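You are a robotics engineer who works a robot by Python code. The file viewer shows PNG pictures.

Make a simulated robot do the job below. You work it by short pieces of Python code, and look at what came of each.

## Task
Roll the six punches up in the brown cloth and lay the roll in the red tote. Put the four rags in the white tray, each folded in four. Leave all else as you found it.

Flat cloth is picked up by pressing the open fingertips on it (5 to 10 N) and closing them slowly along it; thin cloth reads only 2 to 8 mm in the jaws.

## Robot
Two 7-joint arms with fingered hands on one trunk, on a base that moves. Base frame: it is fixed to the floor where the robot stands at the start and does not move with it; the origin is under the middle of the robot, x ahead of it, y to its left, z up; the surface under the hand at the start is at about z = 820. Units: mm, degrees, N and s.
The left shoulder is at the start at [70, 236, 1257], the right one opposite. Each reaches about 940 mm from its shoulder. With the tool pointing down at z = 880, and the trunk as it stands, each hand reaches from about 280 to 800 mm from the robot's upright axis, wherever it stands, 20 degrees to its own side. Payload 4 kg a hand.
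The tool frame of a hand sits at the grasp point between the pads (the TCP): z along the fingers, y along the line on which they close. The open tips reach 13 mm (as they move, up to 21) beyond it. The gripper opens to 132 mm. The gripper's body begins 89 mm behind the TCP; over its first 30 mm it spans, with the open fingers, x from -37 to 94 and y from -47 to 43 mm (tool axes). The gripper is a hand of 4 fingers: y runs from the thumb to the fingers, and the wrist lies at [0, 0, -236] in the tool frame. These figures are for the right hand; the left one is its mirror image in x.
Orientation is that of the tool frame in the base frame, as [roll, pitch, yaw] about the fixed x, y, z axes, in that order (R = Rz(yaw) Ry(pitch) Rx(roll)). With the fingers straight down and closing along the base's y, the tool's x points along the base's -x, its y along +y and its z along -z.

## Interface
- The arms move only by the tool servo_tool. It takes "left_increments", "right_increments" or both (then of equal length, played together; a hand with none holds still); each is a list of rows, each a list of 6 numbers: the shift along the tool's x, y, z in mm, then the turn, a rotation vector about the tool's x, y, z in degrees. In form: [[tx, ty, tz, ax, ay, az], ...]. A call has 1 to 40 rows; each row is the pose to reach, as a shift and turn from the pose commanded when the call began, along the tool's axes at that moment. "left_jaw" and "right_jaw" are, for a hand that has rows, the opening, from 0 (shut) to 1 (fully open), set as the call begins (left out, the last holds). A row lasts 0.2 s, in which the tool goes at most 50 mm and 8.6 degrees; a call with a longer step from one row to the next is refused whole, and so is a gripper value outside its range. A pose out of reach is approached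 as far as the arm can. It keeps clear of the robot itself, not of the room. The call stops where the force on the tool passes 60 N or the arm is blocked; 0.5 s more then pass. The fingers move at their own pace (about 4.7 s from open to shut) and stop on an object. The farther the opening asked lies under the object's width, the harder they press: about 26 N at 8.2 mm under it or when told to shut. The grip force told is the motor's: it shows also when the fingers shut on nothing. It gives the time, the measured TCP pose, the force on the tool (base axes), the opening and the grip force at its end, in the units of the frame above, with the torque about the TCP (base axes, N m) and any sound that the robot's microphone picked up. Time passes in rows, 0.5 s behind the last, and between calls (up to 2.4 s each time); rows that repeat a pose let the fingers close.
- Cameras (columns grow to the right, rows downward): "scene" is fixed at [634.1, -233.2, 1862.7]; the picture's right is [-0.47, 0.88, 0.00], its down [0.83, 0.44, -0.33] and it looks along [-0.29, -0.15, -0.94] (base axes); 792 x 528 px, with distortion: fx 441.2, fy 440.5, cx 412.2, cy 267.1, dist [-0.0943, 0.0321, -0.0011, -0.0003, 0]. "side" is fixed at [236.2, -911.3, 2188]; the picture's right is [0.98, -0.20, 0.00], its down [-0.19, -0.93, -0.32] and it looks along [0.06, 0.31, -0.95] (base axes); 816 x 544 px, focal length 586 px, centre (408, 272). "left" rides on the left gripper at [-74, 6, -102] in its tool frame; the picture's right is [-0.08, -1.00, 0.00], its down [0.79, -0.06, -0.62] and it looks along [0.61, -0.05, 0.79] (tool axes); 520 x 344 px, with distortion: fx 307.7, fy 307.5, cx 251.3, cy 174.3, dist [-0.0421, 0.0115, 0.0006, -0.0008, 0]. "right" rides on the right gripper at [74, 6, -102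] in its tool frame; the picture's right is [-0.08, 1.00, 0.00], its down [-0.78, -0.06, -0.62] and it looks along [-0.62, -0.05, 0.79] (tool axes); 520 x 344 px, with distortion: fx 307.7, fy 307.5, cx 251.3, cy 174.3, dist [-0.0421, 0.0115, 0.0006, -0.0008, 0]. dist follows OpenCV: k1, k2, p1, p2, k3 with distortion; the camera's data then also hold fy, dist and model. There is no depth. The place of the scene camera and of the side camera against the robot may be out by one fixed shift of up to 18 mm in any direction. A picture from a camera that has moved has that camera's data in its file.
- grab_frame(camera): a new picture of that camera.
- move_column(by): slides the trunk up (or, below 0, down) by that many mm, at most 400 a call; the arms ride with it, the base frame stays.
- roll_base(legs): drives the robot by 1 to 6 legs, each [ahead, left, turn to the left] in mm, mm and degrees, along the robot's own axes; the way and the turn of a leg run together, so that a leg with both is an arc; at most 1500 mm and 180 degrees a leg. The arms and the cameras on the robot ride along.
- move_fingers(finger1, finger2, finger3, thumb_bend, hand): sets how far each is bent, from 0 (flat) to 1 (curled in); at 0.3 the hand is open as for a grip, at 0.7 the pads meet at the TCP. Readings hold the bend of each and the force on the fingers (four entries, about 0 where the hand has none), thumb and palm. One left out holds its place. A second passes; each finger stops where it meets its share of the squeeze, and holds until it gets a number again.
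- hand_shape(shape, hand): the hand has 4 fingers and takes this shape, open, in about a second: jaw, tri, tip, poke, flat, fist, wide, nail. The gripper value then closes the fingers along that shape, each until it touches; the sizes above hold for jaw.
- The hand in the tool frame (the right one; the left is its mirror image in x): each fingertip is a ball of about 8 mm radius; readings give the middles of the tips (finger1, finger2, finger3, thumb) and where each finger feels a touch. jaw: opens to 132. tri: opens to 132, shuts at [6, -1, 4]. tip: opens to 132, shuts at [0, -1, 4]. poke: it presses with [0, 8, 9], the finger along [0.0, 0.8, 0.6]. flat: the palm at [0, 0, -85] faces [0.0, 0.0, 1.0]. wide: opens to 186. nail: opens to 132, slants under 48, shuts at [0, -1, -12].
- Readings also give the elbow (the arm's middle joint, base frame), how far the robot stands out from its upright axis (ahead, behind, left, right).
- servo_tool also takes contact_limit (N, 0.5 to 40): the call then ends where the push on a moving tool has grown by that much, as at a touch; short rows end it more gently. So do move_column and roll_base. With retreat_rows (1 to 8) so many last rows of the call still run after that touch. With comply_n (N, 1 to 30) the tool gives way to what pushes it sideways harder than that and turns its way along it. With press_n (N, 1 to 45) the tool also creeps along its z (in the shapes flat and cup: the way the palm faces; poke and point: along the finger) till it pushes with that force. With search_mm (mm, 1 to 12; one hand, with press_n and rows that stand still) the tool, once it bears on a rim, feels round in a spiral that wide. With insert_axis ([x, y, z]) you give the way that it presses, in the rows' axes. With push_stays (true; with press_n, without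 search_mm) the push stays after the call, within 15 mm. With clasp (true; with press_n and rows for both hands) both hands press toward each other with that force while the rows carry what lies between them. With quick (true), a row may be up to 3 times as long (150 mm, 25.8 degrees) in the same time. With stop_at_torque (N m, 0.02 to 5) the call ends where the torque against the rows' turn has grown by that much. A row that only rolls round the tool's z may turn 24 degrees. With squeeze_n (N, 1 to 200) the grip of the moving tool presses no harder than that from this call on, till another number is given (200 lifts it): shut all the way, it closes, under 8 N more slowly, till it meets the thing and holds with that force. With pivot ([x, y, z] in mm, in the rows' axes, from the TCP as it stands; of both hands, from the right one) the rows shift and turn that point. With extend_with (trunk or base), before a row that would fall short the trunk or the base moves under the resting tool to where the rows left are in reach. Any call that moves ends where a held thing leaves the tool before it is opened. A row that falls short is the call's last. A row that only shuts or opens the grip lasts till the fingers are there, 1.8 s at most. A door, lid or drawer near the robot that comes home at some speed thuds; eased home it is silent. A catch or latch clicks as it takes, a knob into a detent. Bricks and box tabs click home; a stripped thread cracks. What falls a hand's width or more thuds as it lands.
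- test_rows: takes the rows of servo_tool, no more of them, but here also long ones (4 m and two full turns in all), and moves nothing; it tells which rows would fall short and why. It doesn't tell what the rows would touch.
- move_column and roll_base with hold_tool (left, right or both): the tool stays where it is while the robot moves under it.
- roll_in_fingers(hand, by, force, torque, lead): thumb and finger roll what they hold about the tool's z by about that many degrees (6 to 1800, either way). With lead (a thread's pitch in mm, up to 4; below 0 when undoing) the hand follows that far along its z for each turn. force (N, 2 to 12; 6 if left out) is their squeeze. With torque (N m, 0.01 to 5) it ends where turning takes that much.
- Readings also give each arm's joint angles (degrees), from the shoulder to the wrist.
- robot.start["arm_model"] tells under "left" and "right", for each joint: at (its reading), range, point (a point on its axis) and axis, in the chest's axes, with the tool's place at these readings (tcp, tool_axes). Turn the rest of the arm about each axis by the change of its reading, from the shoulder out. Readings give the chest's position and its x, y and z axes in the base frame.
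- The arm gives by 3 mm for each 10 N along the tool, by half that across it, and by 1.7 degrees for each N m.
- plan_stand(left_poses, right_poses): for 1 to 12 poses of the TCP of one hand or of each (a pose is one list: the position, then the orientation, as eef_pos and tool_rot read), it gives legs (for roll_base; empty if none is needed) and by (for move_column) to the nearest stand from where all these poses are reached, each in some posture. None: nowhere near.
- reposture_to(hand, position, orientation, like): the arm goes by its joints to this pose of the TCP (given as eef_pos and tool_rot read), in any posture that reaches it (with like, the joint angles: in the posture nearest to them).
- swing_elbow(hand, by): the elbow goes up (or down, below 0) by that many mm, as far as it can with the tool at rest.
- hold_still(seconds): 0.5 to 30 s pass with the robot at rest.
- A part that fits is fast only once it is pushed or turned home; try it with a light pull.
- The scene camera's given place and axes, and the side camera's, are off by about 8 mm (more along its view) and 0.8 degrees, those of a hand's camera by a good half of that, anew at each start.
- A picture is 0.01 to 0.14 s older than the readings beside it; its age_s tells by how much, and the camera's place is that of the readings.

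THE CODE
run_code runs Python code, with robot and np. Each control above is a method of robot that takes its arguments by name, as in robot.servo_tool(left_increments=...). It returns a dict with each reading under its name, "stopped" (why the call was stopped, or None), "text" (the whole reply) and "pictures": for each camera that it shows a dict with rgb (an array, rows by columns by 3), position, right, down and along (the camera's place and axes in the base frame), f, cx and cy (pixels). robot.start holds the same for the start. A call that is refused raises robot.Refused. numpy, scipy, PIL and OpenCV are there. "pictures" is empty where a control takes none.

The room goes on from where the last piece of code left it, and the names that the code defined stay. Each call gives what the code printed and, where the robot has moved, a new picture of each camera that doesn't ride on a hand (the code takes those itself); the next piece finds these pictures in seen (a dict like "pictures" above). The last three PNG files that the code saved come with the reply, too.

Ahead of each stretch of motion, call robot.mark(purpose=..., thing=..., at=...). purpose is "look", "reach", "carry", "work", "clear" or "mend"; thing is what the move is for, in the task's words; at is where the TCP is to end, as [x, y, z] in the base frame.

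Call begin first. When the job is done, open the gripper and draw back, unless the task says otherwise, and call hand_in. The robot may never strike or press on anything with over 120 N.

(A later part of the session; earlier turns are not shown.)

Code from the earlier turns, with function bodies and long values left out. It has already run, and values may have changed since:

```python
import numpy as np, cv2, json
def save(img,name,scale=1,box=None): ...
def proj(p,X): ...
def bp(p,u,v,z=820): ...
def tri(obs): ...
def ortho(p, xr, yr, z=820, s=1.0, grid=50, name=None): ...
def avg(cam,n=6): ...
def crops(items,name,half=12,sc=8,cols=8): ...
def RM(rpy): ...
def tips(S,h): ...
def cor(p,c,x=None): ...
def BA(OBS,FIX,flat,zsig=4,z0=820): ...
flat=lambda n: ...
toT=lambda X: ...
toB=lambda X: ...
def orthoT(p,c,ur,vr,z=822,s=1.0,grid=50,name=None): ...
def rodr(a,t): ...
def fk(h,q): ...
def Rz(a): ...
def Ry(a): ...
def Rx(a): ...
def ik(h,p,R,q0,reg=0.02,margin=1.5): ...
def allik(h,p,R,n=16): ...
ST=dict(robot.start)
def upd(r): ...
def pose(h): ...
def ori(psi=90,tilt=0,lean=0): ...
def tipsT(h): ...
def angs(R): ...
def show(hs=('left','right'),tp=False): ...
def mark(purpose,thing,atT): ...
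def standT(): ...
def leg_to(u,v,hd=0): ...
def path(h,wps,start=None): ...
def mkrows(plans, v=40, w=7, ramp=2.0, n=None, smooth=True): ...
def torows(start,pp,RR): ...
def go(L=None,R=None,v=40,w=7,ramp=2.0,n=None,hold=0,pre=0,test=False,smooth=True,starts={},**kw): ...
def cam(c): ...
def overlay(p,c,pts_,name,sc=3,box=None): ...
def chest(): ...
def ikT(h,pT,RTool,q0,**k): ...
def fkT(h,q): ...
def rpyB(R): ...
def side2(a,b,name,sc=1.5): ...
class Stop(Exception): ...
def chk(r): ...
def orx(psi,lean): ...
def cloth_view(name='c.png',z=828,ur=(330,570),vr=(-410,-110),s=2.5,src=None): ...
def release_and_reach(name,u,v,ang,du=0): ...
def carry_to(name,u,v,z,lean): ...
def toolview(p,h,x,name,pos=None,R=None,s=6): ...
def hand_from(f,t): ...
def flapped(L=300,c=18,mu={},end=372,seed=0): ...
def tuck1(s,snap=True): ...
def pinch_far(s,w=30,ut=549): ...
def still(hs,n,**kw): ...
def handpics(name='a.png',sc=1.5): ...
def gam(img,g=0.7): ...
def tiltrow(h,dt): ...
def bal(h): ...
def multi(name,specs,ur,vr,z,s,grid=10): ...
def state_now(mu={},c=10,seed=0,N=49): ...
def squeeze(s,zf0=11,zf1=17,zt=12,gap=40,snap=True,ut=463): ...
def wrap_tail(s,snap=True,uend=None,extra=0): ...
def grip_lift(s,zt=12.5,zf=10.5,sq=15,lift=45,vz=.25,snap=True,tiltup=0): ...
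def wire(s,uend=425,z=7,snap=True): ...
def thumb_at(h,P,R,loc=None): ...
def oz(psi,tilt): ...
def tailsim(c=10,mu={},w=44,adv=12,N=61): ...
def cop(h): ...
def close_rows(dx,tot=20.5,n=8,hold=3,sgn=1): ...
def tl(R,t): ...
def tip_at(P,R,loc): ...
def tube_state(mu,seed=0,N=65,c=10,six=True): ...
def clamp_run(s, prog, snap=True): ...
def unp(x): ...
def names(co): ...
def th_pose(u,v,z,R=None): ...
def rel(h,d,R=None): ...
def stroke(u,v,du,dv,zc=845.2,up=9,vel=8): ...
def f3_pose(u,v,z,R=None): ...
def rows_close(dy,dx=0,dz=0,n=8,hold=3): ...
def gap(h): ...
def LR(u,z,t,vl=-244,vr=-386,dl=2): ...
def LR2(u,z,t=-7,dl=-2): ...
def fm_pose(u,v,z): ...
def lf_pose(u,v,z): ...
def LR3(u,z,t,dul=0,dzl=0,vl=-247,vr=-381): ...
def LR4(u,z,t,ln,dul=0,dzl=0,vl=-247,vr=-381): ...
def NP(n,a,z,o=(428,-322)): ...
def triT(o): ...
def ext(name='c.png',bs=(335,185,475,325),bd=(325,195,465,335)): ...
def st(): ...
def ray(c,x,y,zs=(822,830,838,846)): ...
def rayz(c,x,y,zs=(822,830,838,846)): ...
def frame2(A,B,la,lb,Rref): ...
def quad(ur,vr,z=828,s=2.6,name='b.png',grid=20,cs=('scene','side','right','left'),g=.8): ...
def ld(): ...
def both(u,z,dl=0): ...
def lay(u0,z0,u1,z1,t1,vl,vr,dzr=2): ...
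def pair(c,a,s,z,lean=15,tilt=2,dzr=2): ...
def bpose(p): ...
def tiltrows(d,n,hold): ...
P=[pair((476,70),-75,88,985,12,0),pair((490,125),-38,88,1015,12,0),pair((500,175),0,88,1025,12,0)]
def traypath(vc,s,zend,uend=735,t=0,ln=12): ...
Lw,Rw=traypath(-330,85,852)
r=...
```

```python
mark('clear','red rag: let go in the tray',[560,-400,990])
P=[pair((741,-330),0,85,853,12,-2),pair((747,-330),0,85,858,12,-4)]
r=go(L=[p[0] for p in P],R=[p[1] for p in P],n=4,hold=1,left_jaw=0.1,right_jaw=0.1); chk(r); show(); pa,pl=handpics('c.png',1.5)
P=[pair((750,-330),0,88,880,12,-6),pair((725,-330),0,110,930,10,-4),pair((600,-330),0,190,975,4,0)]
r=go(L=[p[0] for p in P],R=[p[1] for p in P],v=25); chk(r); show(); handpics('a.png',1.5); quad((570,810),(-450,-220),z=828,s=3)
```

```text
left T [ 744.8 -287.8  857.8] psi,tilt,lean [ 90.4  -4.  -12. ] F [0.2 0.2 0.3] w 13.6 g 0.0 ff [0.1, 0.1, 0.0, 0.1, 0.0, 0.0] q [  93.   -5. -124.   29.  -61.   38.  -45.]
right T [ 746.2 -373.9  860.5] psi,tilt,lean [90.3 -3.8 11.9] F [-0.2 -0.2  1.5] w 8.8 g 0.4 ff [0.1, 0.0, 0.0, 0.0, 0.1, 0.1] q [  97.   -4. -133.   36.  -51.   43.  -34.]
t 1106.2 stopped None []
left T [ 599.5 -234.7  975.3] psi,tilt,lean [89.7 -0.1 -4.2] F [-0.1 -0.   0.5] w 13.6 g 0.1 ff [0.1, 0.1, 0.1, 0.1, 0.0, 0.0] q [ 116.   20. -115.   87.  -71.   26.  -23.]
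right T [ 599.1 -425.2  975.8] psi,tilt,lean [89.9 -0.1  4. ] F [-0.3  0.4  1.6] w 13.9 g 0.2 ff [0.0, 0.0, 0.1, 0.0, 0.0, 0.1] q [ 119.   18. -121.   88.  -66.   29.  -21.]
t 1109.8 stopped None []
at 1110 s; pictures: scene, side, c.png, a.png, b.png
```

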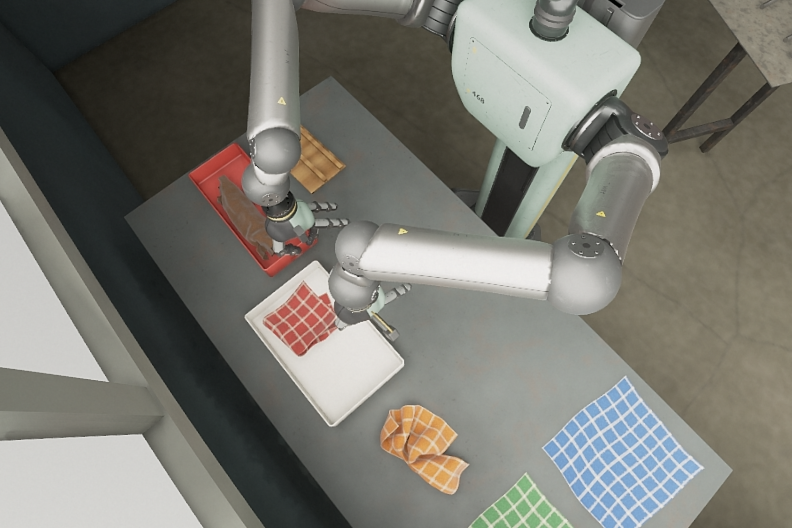

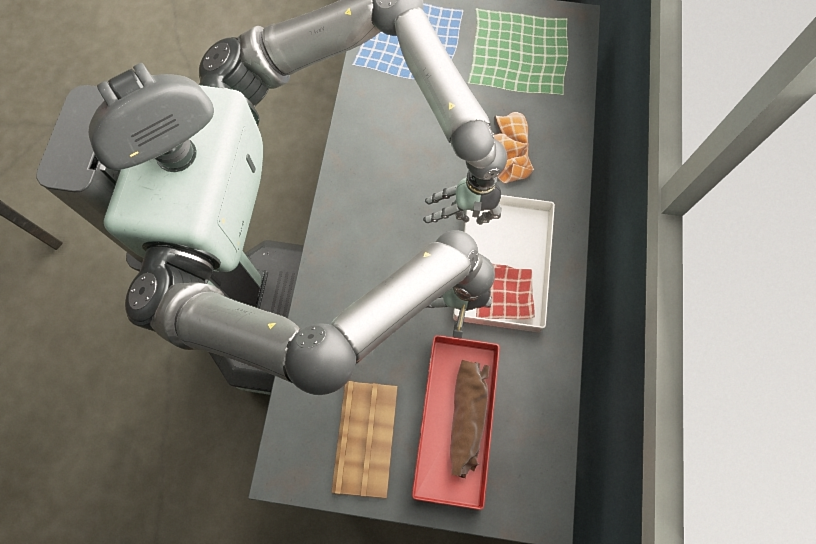

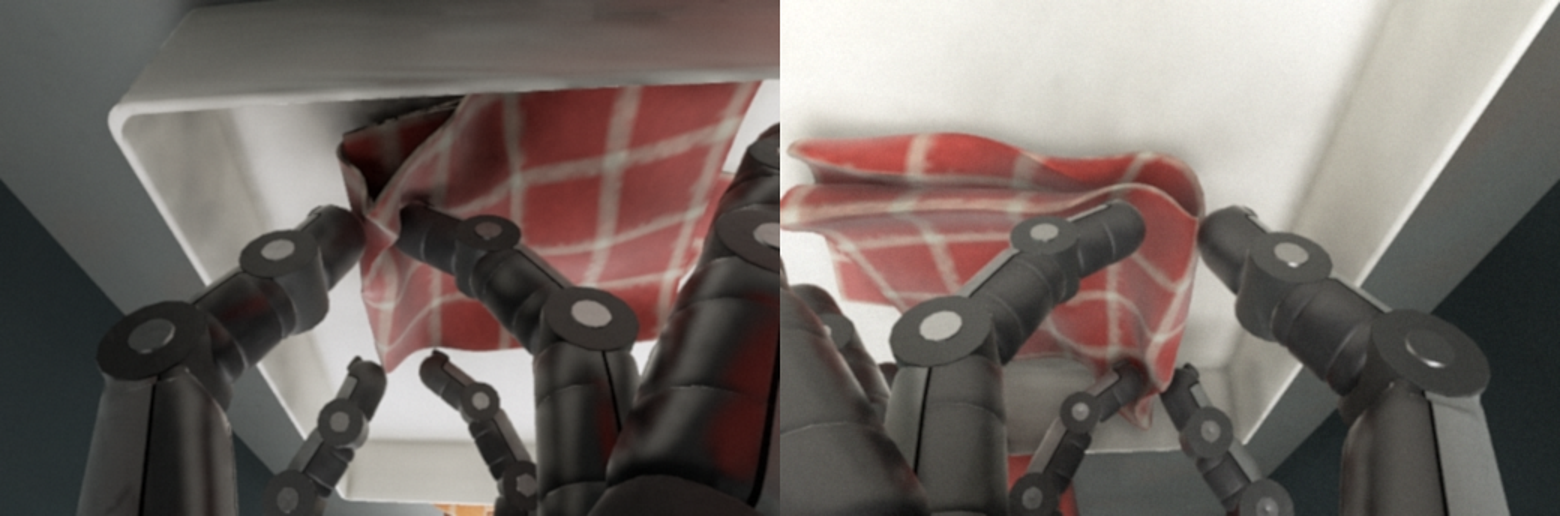

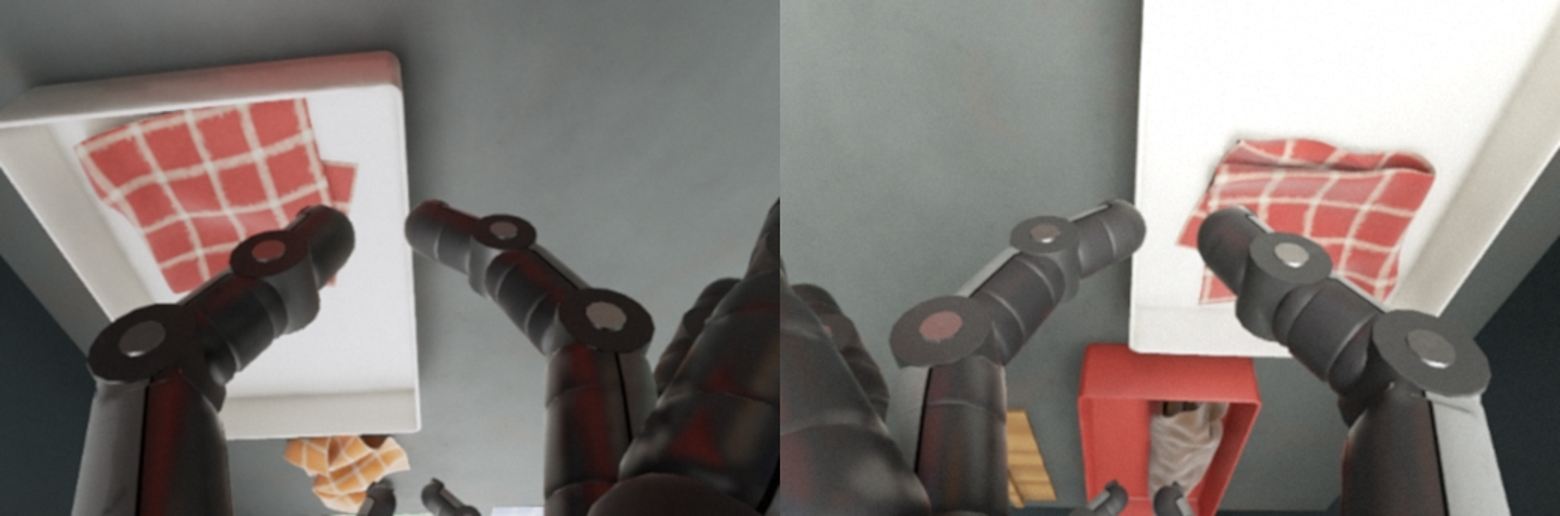

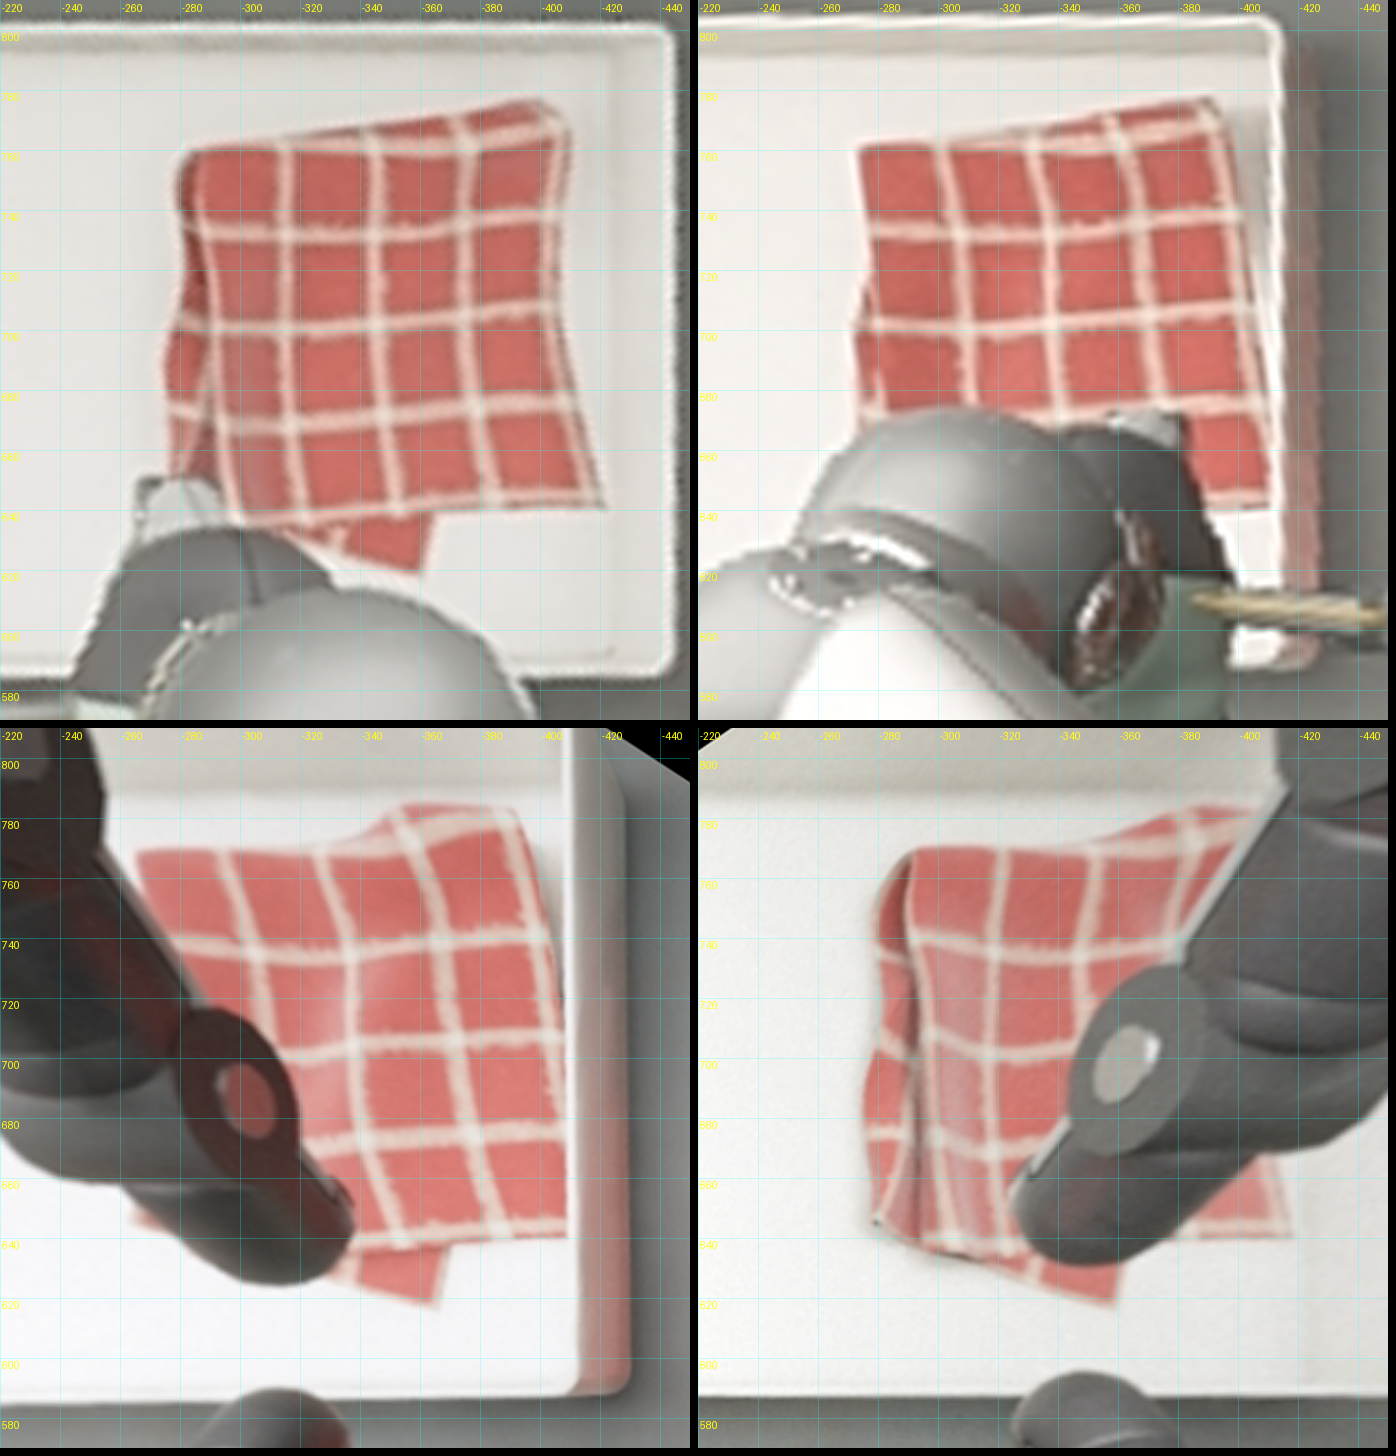

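```python
mark('reach','blue rag',[359,245,836])
upd(robot.roll_base(legs=[leg_to(10,200,0)])); print(standT())
RB=oz(84.5,-0.3)
Lw=[(np.array([450,440,930.]),oz(86,0)),(np.array([381,480,868.]),RB)]
Rw=[(np.array([435,208,930.]),oz(86,0)),(np.array([359,245,868.]),RB)]
r=go(L=Lw,R=Rw,v=40,left_jaw=0.32,right_jaw=0.32,hold=1); chk(r); show(); handpics('a.png',1.5); quad((290,450),(200,530),z=822,s=2.4,cs=('right','left'))
```

```text
(np.float64(8.369930702110695), np.float64(202.29472128565754), np.float64(0.1999999999999993))
left T [380.4 480.2 867.7] psi,tilt,lean [84.2 -0.4 -0. ] F [-0.2  0.   0.4] w 41.8 g 0.1 ff [0.0, 0.0, 0.0, 0.0, 0.0, 0.0] q [ 116.   58. -126.  136.  -71.   -1.  -23.]
right T [358.7 245.1 867.9] psi,tilt,lean [84.7 -0.2 -0.2] F [-0.3  0.5  1.7] w 41.8 g 0.0 ff [0.1, 0.0, 0.1, 0.1, 0.0, 0.1] q [ 107.    1. -110.  118.  -66.    6.   31.]
t 1115.6 stopped None []
at 1116 s; pictures: scene, side, a.png, b.png
```

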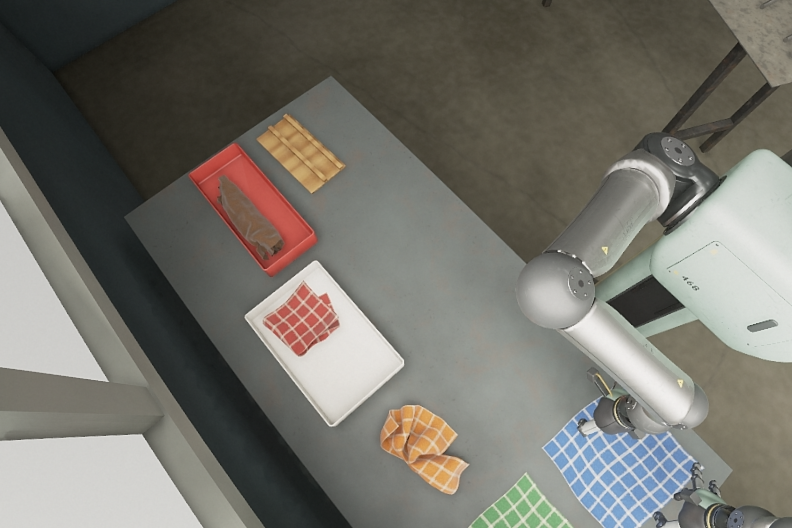

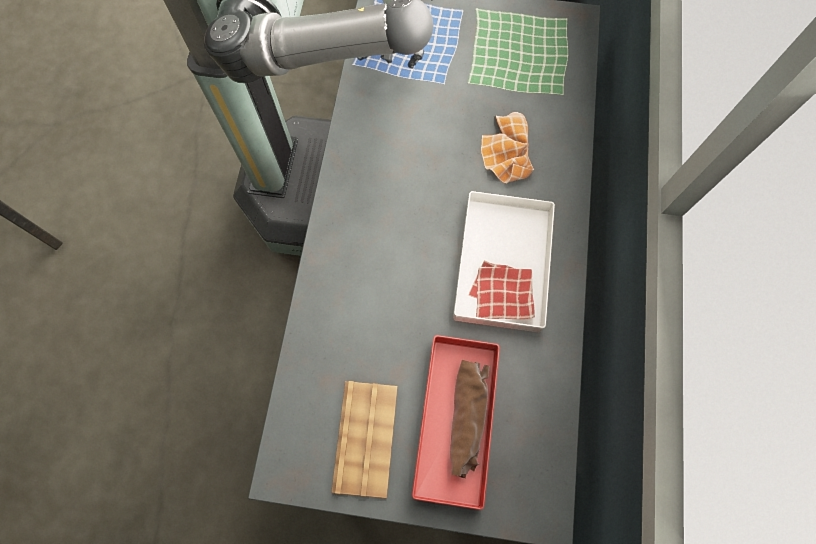

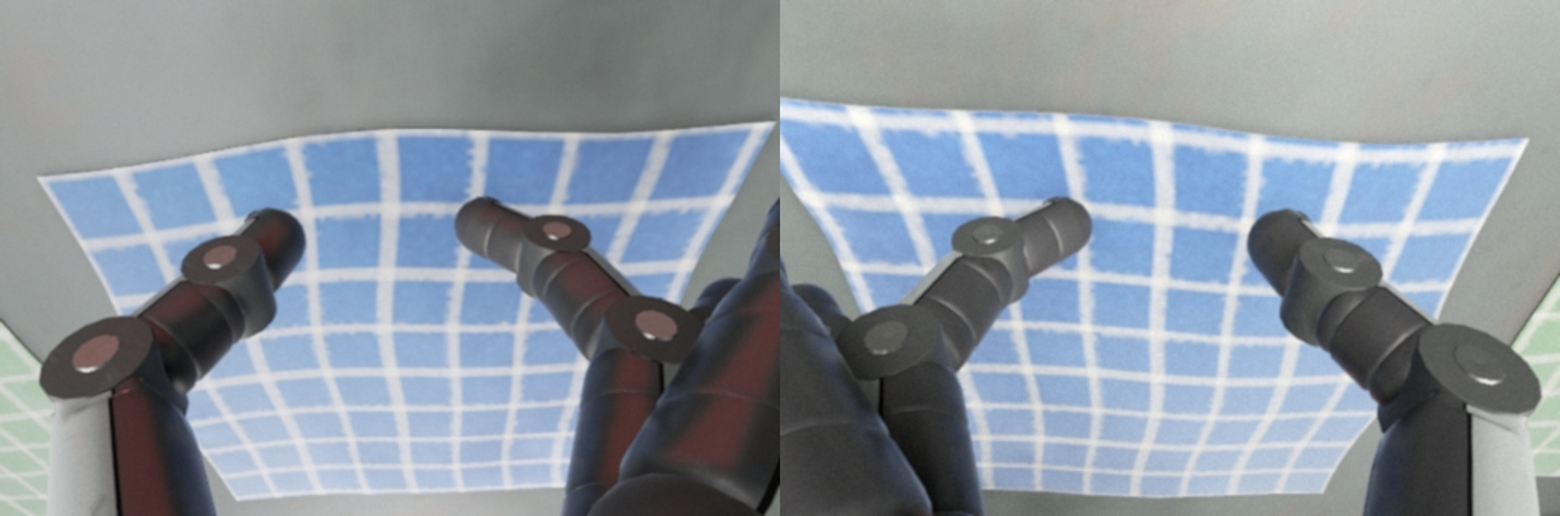

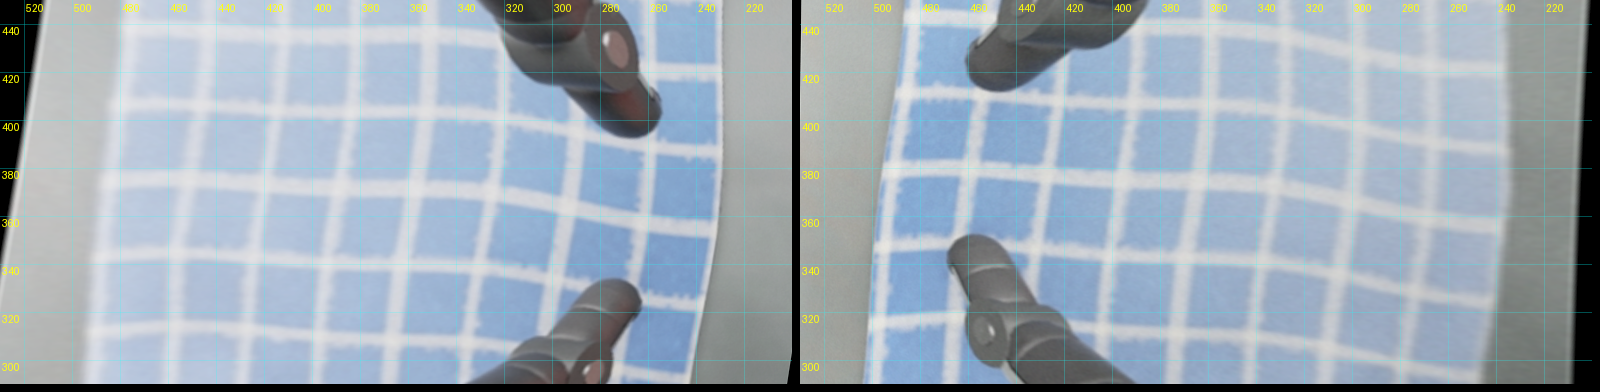

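```python
def pinch(Lp,Rp,what,press=8,n=12,sq=10,v=12):
    hs=tuple(h for h,p in (('left',Lp),('right',Rp)) if p is not None)
    r=go(L=None if Lp is None else [Lp],R=None if Rp is None else [Rp],v=v); chk(r)
    mark('work',what,(Rp or Lp)[0])
    still(hs,5,press_n=press); print('cop',[cop(h) for h in hs],[toT(ST[h+'_force']).round(1) for h in hs],[tipsT(h)[[1,3],2].round(1) for h in hs])
    r=still(hs,n,press_n=press,squeeze_n=sq,**{h+'_jaw':0 for h in hs}); chk(r); print('gaps',[gap(h) for h in hs]); show(hs)
pinch((np.array([379.5,482,834.]),oz(83,-0.3)),(np.array([356,249,836.]),oz(84,-0.3)),'blue rag: pinch its centre line'); handpics('a.png',1.5)
```

```text
cop [array([-0.4, 22.6]), array([ 5.5, -2.9])] [array([-0.8,  0.5,  8.6]), array([-0.7, -0.6,  7.4])] [array([828.3, 829.1]), array([829.2, 831.3])]
gaps [18.5, 20.4]
left T [381.3 480.8 833.3] psi,tilt,lean [83.4 -0.5 -0.2] F [ 0.  -0.3  8. ] w 0.0 g 10.3 ff [0.0, 0.0, 0.1, 0.0, 3.4, 0.0] q [ 110.   58. -127.  133.  -68.   -6.  -26.]
right T [357.3 248.9 834.6] psi,tilt,lean [83.7 -0.5  0.2] F [0.2 1.1 8.1] w 2.4 g 10.2 ff [0.0, 0.1, 0.1, 0.0, 0.1, 0.1] q [ 104.   -0. -113.  116.  -63.    2.   31.]
t 1124.0 stopped None []
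at 1124 s; pictures: scene, side, a.png
```

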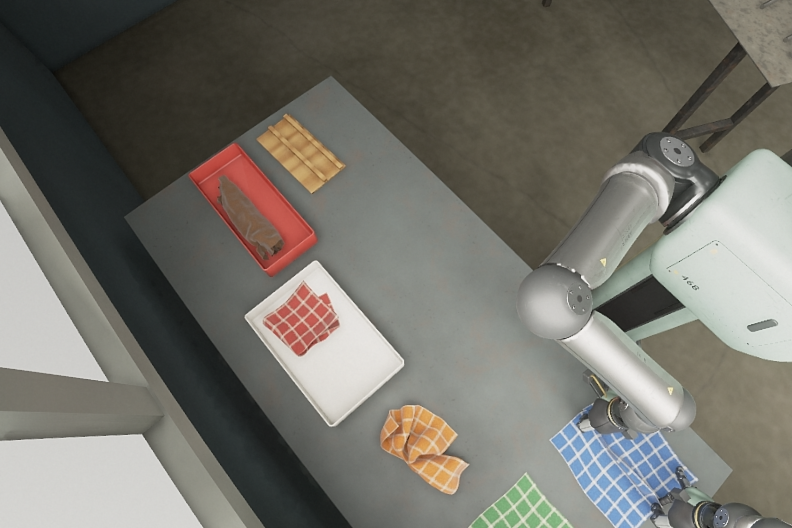

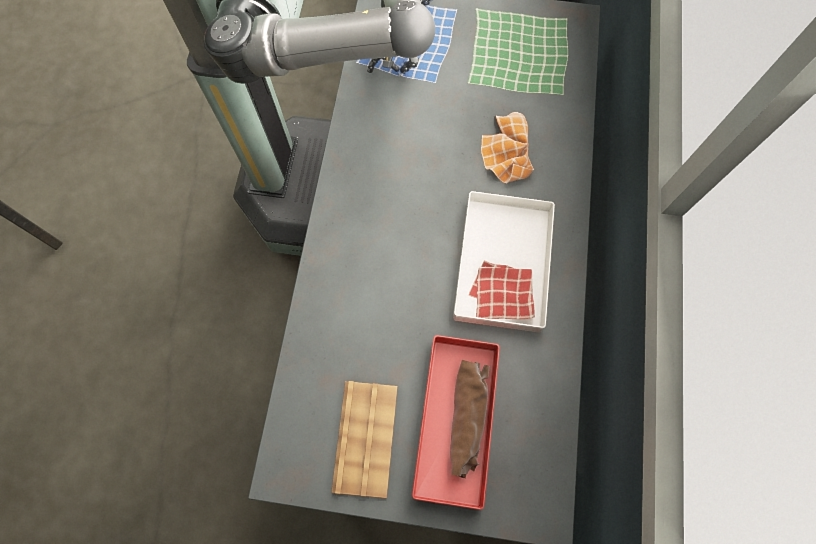

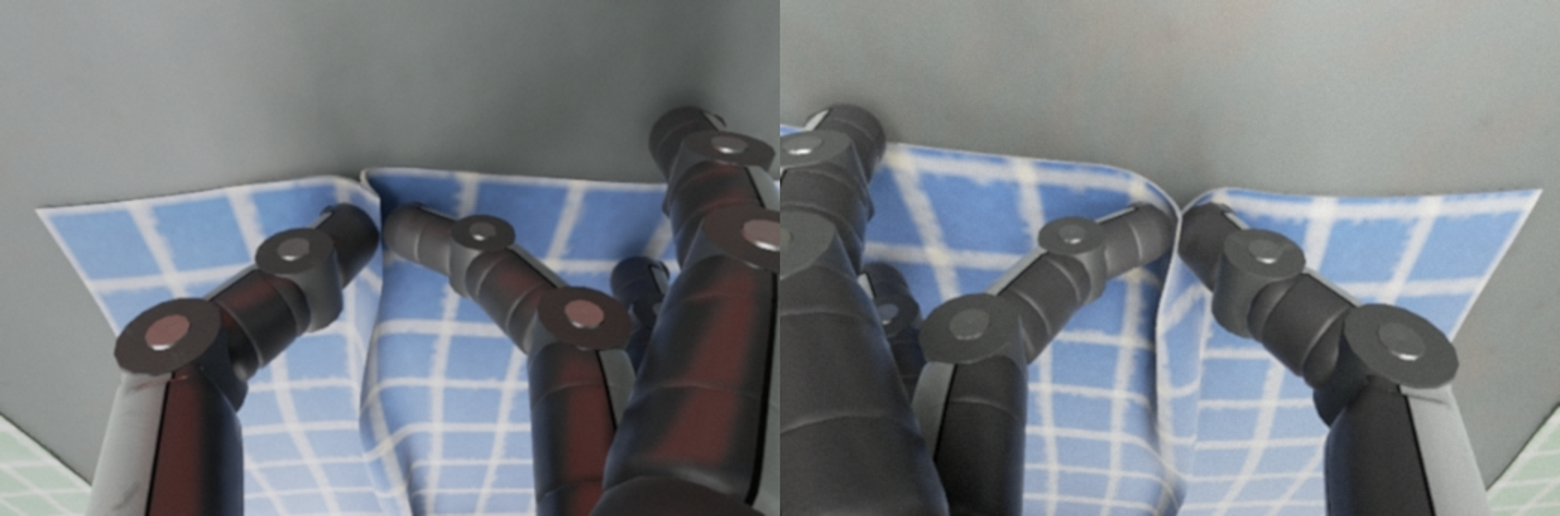

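```python
def wide(c,a,s,z,tilt=0):
    return pair(c,a,s,z,0,tilt)
P=[wide((371,365),-5.9,233,880),wide((376,350),-5,234,945),wide((378,260),-2,234,968),wide((372,130),0,234,966),wide((368,100),0,234,962)]
Lw=[p[0] for p in P]; Rw=[p[1] for p in P]
r=go(L=Lw,R=Rw,v=28,test=True)
if 'every row' in r['text']:
    mark('work','blue rag: fold in half',[520,-22,845])
    r=go(L=Lw,R=Rw,v=28,hold=1); chk(r); show(); st(); handpics('a.png',1.5); ext('c.png',bs=(430,280,630,480),bd=(300,20,500,220))
```

```text
16 rows: every row is in reach
left fingertips at the last pose, as now bent (base frame): [[353.0, 129.0, 955.0], [412.0, 83.0, 953.0], [332.0, 87.0, 957.0], [428.0, 77.0, 954.0]]
right fingertips at the last pose, as now bent (base frame): [[260.0, -136.0, 958.0], [332.0, -138.0, 957.0], [275.0, -93.0, 959.0], [350.0, -144.0, 959.0]]
left T [366.6 217.6 959. ] psi,tilt,lean [89.6  0.1  0.2] F [0.2 0.1 0.4] w 0.0 g 9.6 ff [0.1, 0.0, 0.1, 0.0, 0.0, 0.1] q [ 120.   13. -105.  126.  -66.   19.   23.]
right T [368.5 -17.1 961.6] psi,tilt,lean [89.8  0.  -0. ] F [-0.4  0.5  1.5] w 2.4 g 10.6 ff [0.0, 0.0, 0.0, 0.0, 0.0, 0.1] q [ 128.   51. -118.  142.  -74.   17.   -2.]
t 1128.4 stopped None []
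R [368. -17. 962.] [-0.4  0.5  1.5] 16.7 | L [0.2 0.1 0.4] 18.5 9.6 [[290.0, 955.0], [359.0, 954.0], [283.0, 956.0], [377.0, 955.0]]
at 1132 s; pictures: scene, side, a.png, c.png
```

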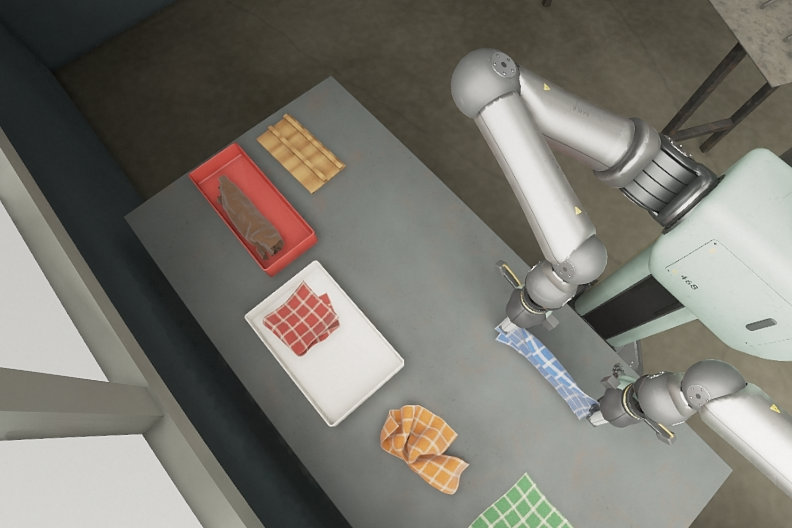

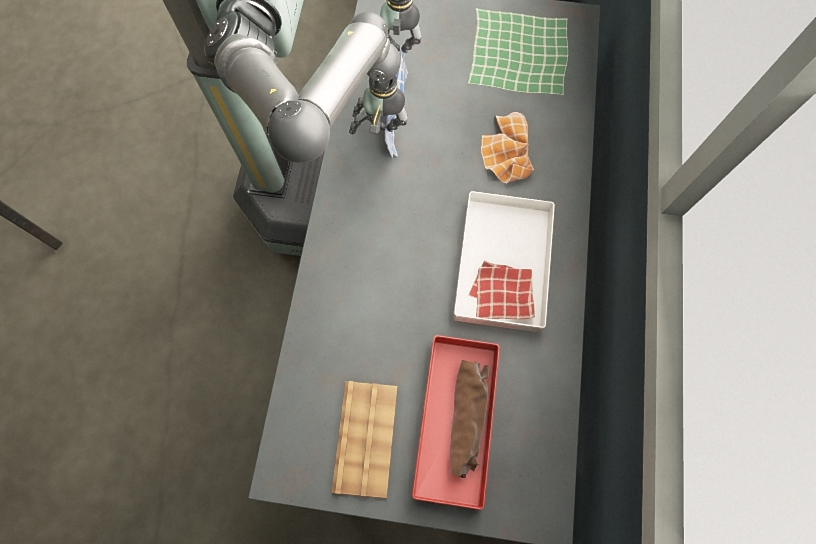

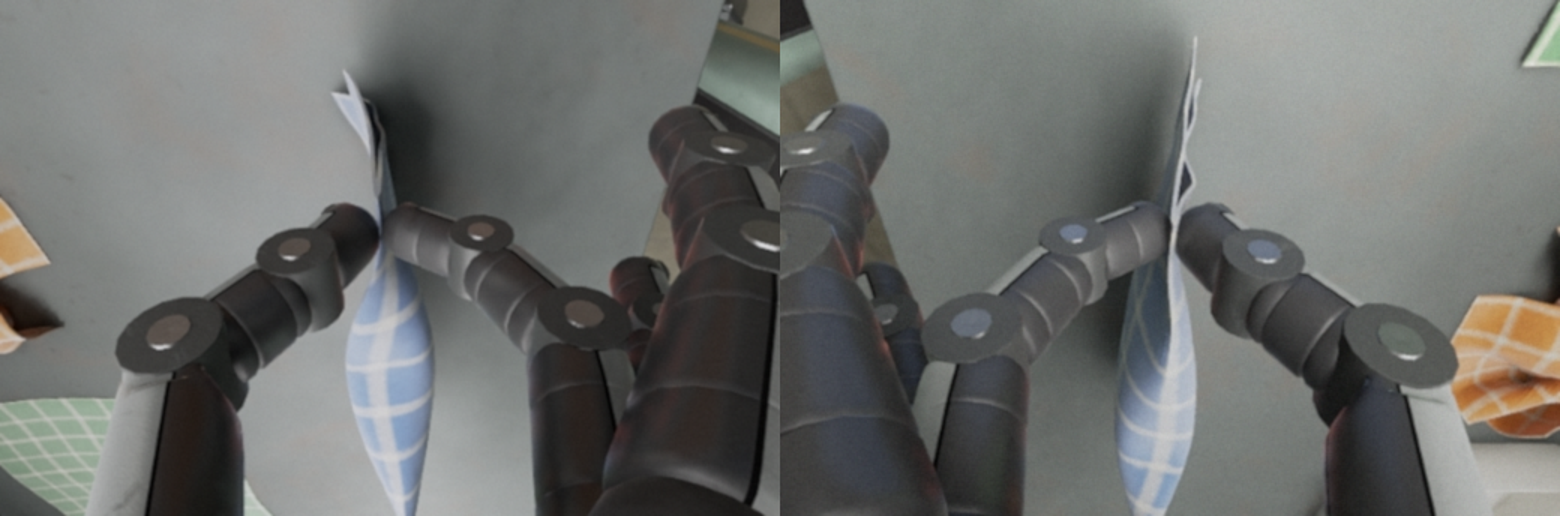

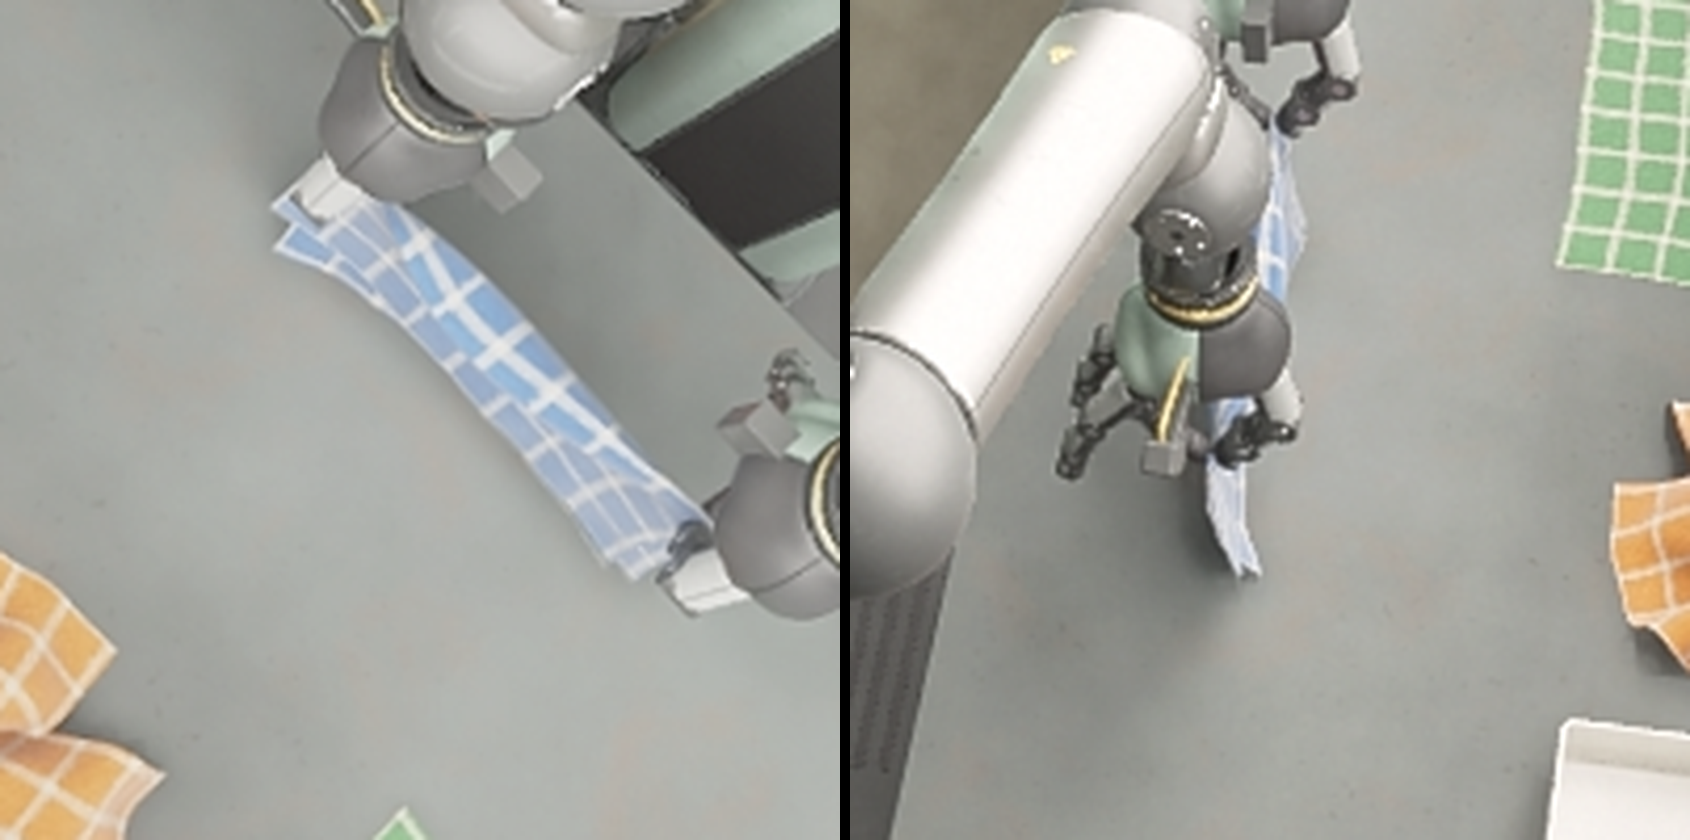

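```python
pts=[(385,945,1),(425,932,5),(462,900,10),(500,862,15),(524,843,17)]
P=[wide((u,98),0,235,z,t) for u,z,t in pts]
Lw=[p[0] for p in P]; Rw=[p[1] for p in P]
r=go(L=Lw,R=Rw,v=20,test=True)
if 'every row' in r['text']:
    r=go(L=Lw,R=Rw,v=20,hold=1); chk(r); show(); st(); handpics('a.png',1.5); quad((360,570),(-70,260),z=824,s=2.4)
```

```text
12 rows: every row is in reach
left fingertips at the last pose, as now bent (base frame): [[504.0, 72.0, 861.0], [559.0, 29.0, 839.0], [483.0, 31.0, 865.0], [574.0, 23.0, 835.0]]
right fingertips at the last pose, as now bent (base frame): [[408.0, -192.0, 864.0], [477.0, -192.0, 844.0], [423.0, -148.0, 865.0], [493.0, -198.0, 839.0]]
left T [524.1 215.8 842.3] psi,tilt,lean [90.3 17.  -0.1] F [-0.1  0.1  0.6] w 0.0 g 10.2 ff [0.0, 0.0, 0.0, 0.1, 0.1, 0.0] q [ 104.   -0. -126.   74.  -63.   39.  -16.]
right T [523.6 -18.4 844.6] psi,tilt,lean [90.3 17.  -0.1] F [-0.5  0.6  1.7] w 2.0 g 9.8 ff [0.1, 0.0, 0.0, 0.1, 0.0, 0.0] q [ 106.   27. -128.   87.  -70.   30.  -35.]
t 1138.1 stopped None []
R [524. -18. 845.] [-0.5  0.6  1.7] 18.3 | L [-0.1  0.1  0.6] 19.1 10.2 [[449.0, 861.0], [515.0, 839.0], [443.0, 864.0], [533.0, 836.0]]
at 1138 s; pictures: scene, side, a.png, b.png
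```

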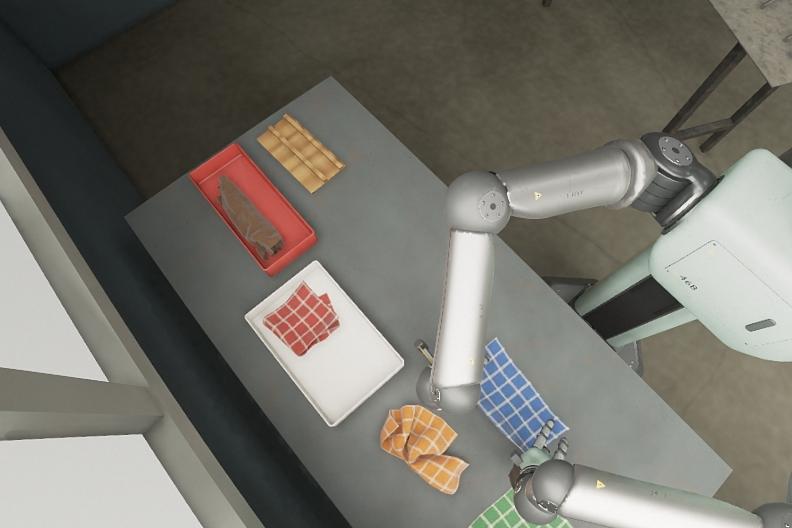

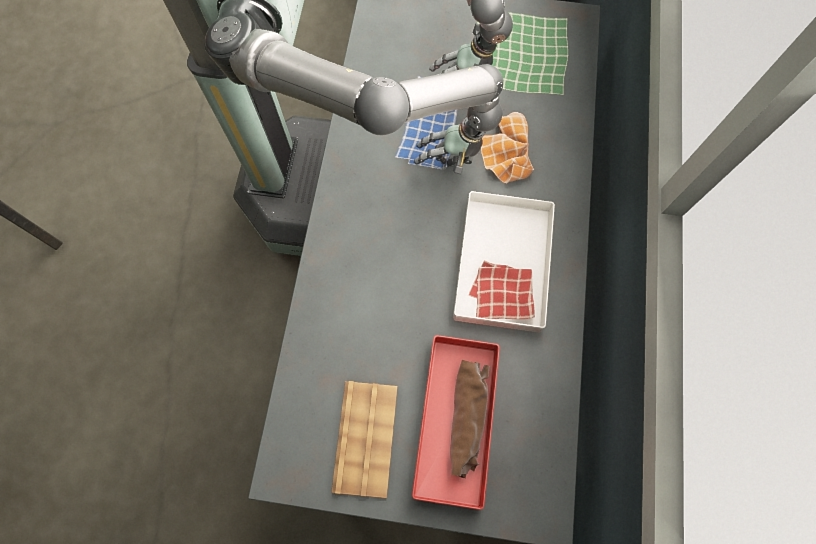

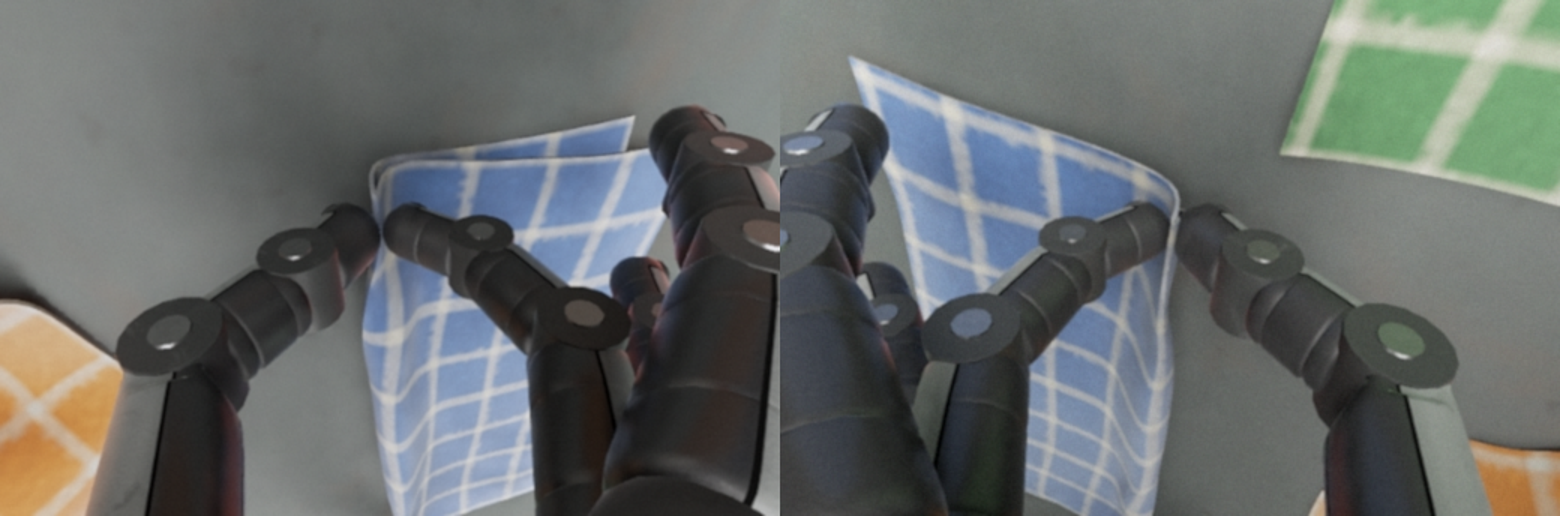

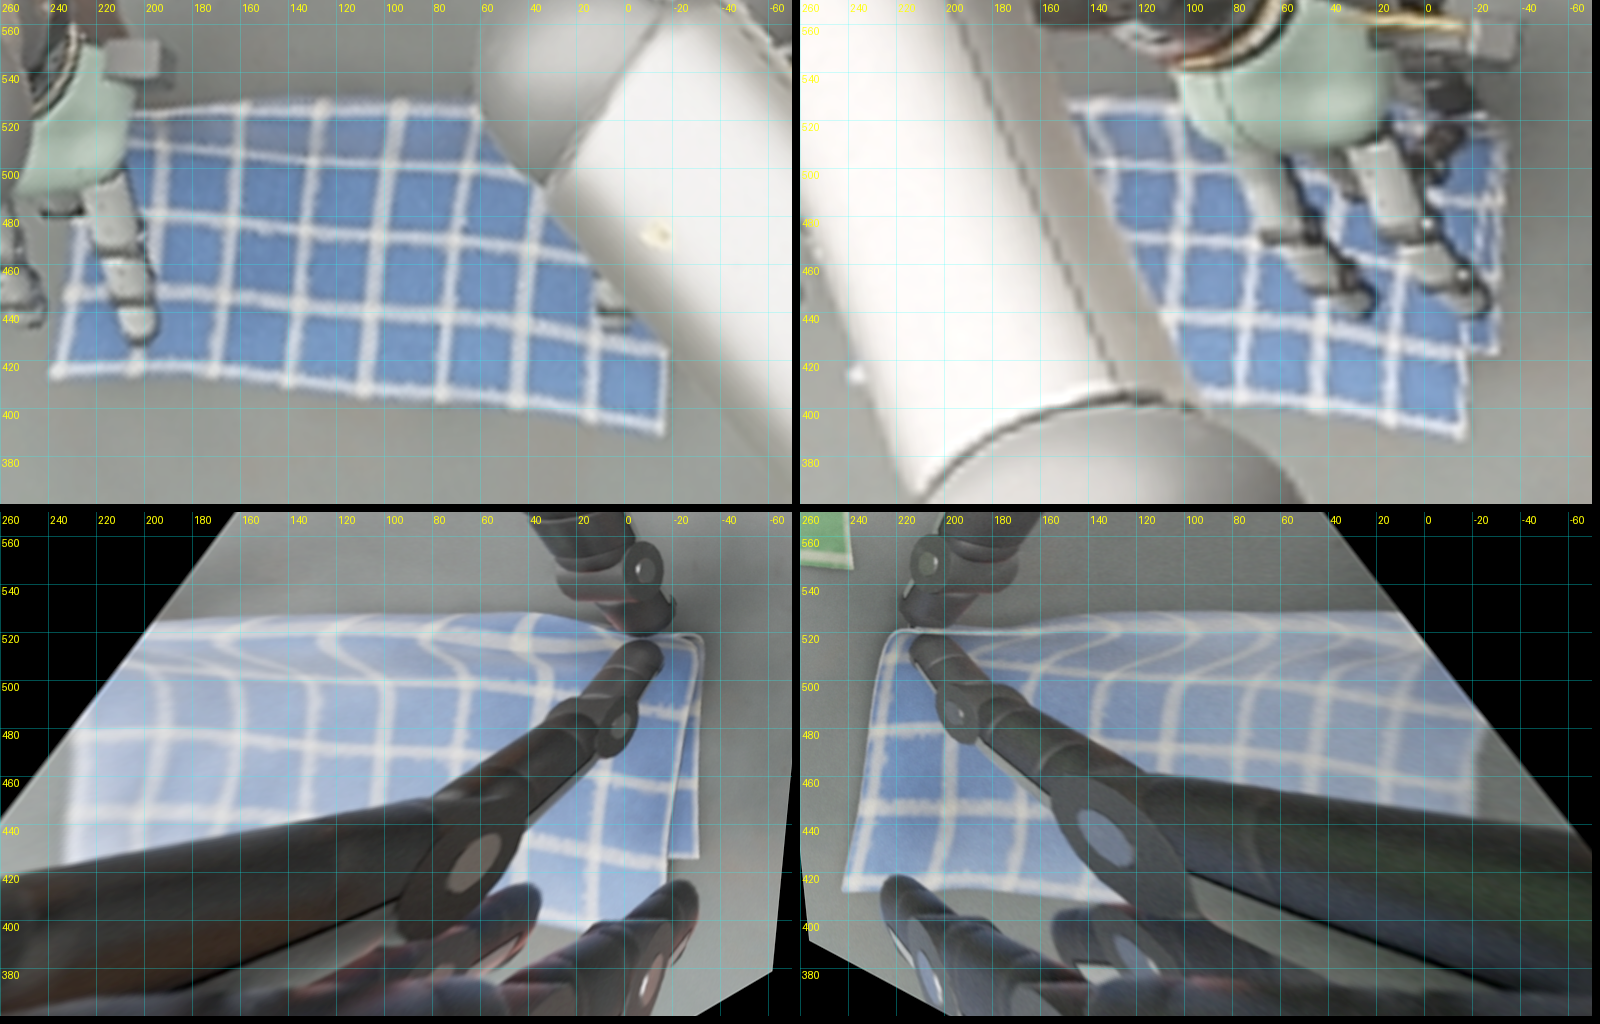

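```python
mark('mend','blue rag: line up the two layers',[467,-20,836])
r=go(R=[(np.array([528,-18.5,846.]),oz(90,15)),(np.array([531,-18.5,852.]),oz(91,12))],n=4,hold=1,right_jaw=0.15); chk(r)
r=go(R=[(np.array([524,-19,868.]),oz(94,7)),(np.array([490,-20,868.]),oz(99,1)),(np.array([468,-21,850.]),oz(101,-1.5))],v=12,right_jaw=0.41,hold=2); chk(r); show(('right',),tp=True)
T0=np.array(ST['right_ft_torque']); Fz0=np.array(ST['right_force']); print(T0,Fz0)
handpics('a.png',1.5); quad((370,570),(-60,130),z=823,s=3.5,cs=('right','side'))
```

```text
right T [467.2 -21.4 849.4] psi,tilt,lean [101.1  -1.5   0.1] F [-0.3  0.3  1.7] w 54.1 g 0.0 ff [0.0, 0.0, 0.1, 0.1, 0.0, 0.0] q [ 111.   44. -125.  120.  -65.    2.  -29.]
   tips [[23.5, 103.0, -12.6], [0.0, 35.3, 5.6], [-23.1, 101.8, -11.6], [0.4, -37.4, 3.0]] bend [0.01, 0.54, 0.01, 0.53] T [[370.3, -64.3, 859.4], [432.7, -28.2, 842.9], [362.6, -18.4, 858.3], [504.0, -14.6, 847.4]]
t 1141.9 stopped None []
[-0.07 -0.02  0.  ] [-0.2  0.4  1.7]
at 1142 s; pictures: scene, side, a.png, b.png
```

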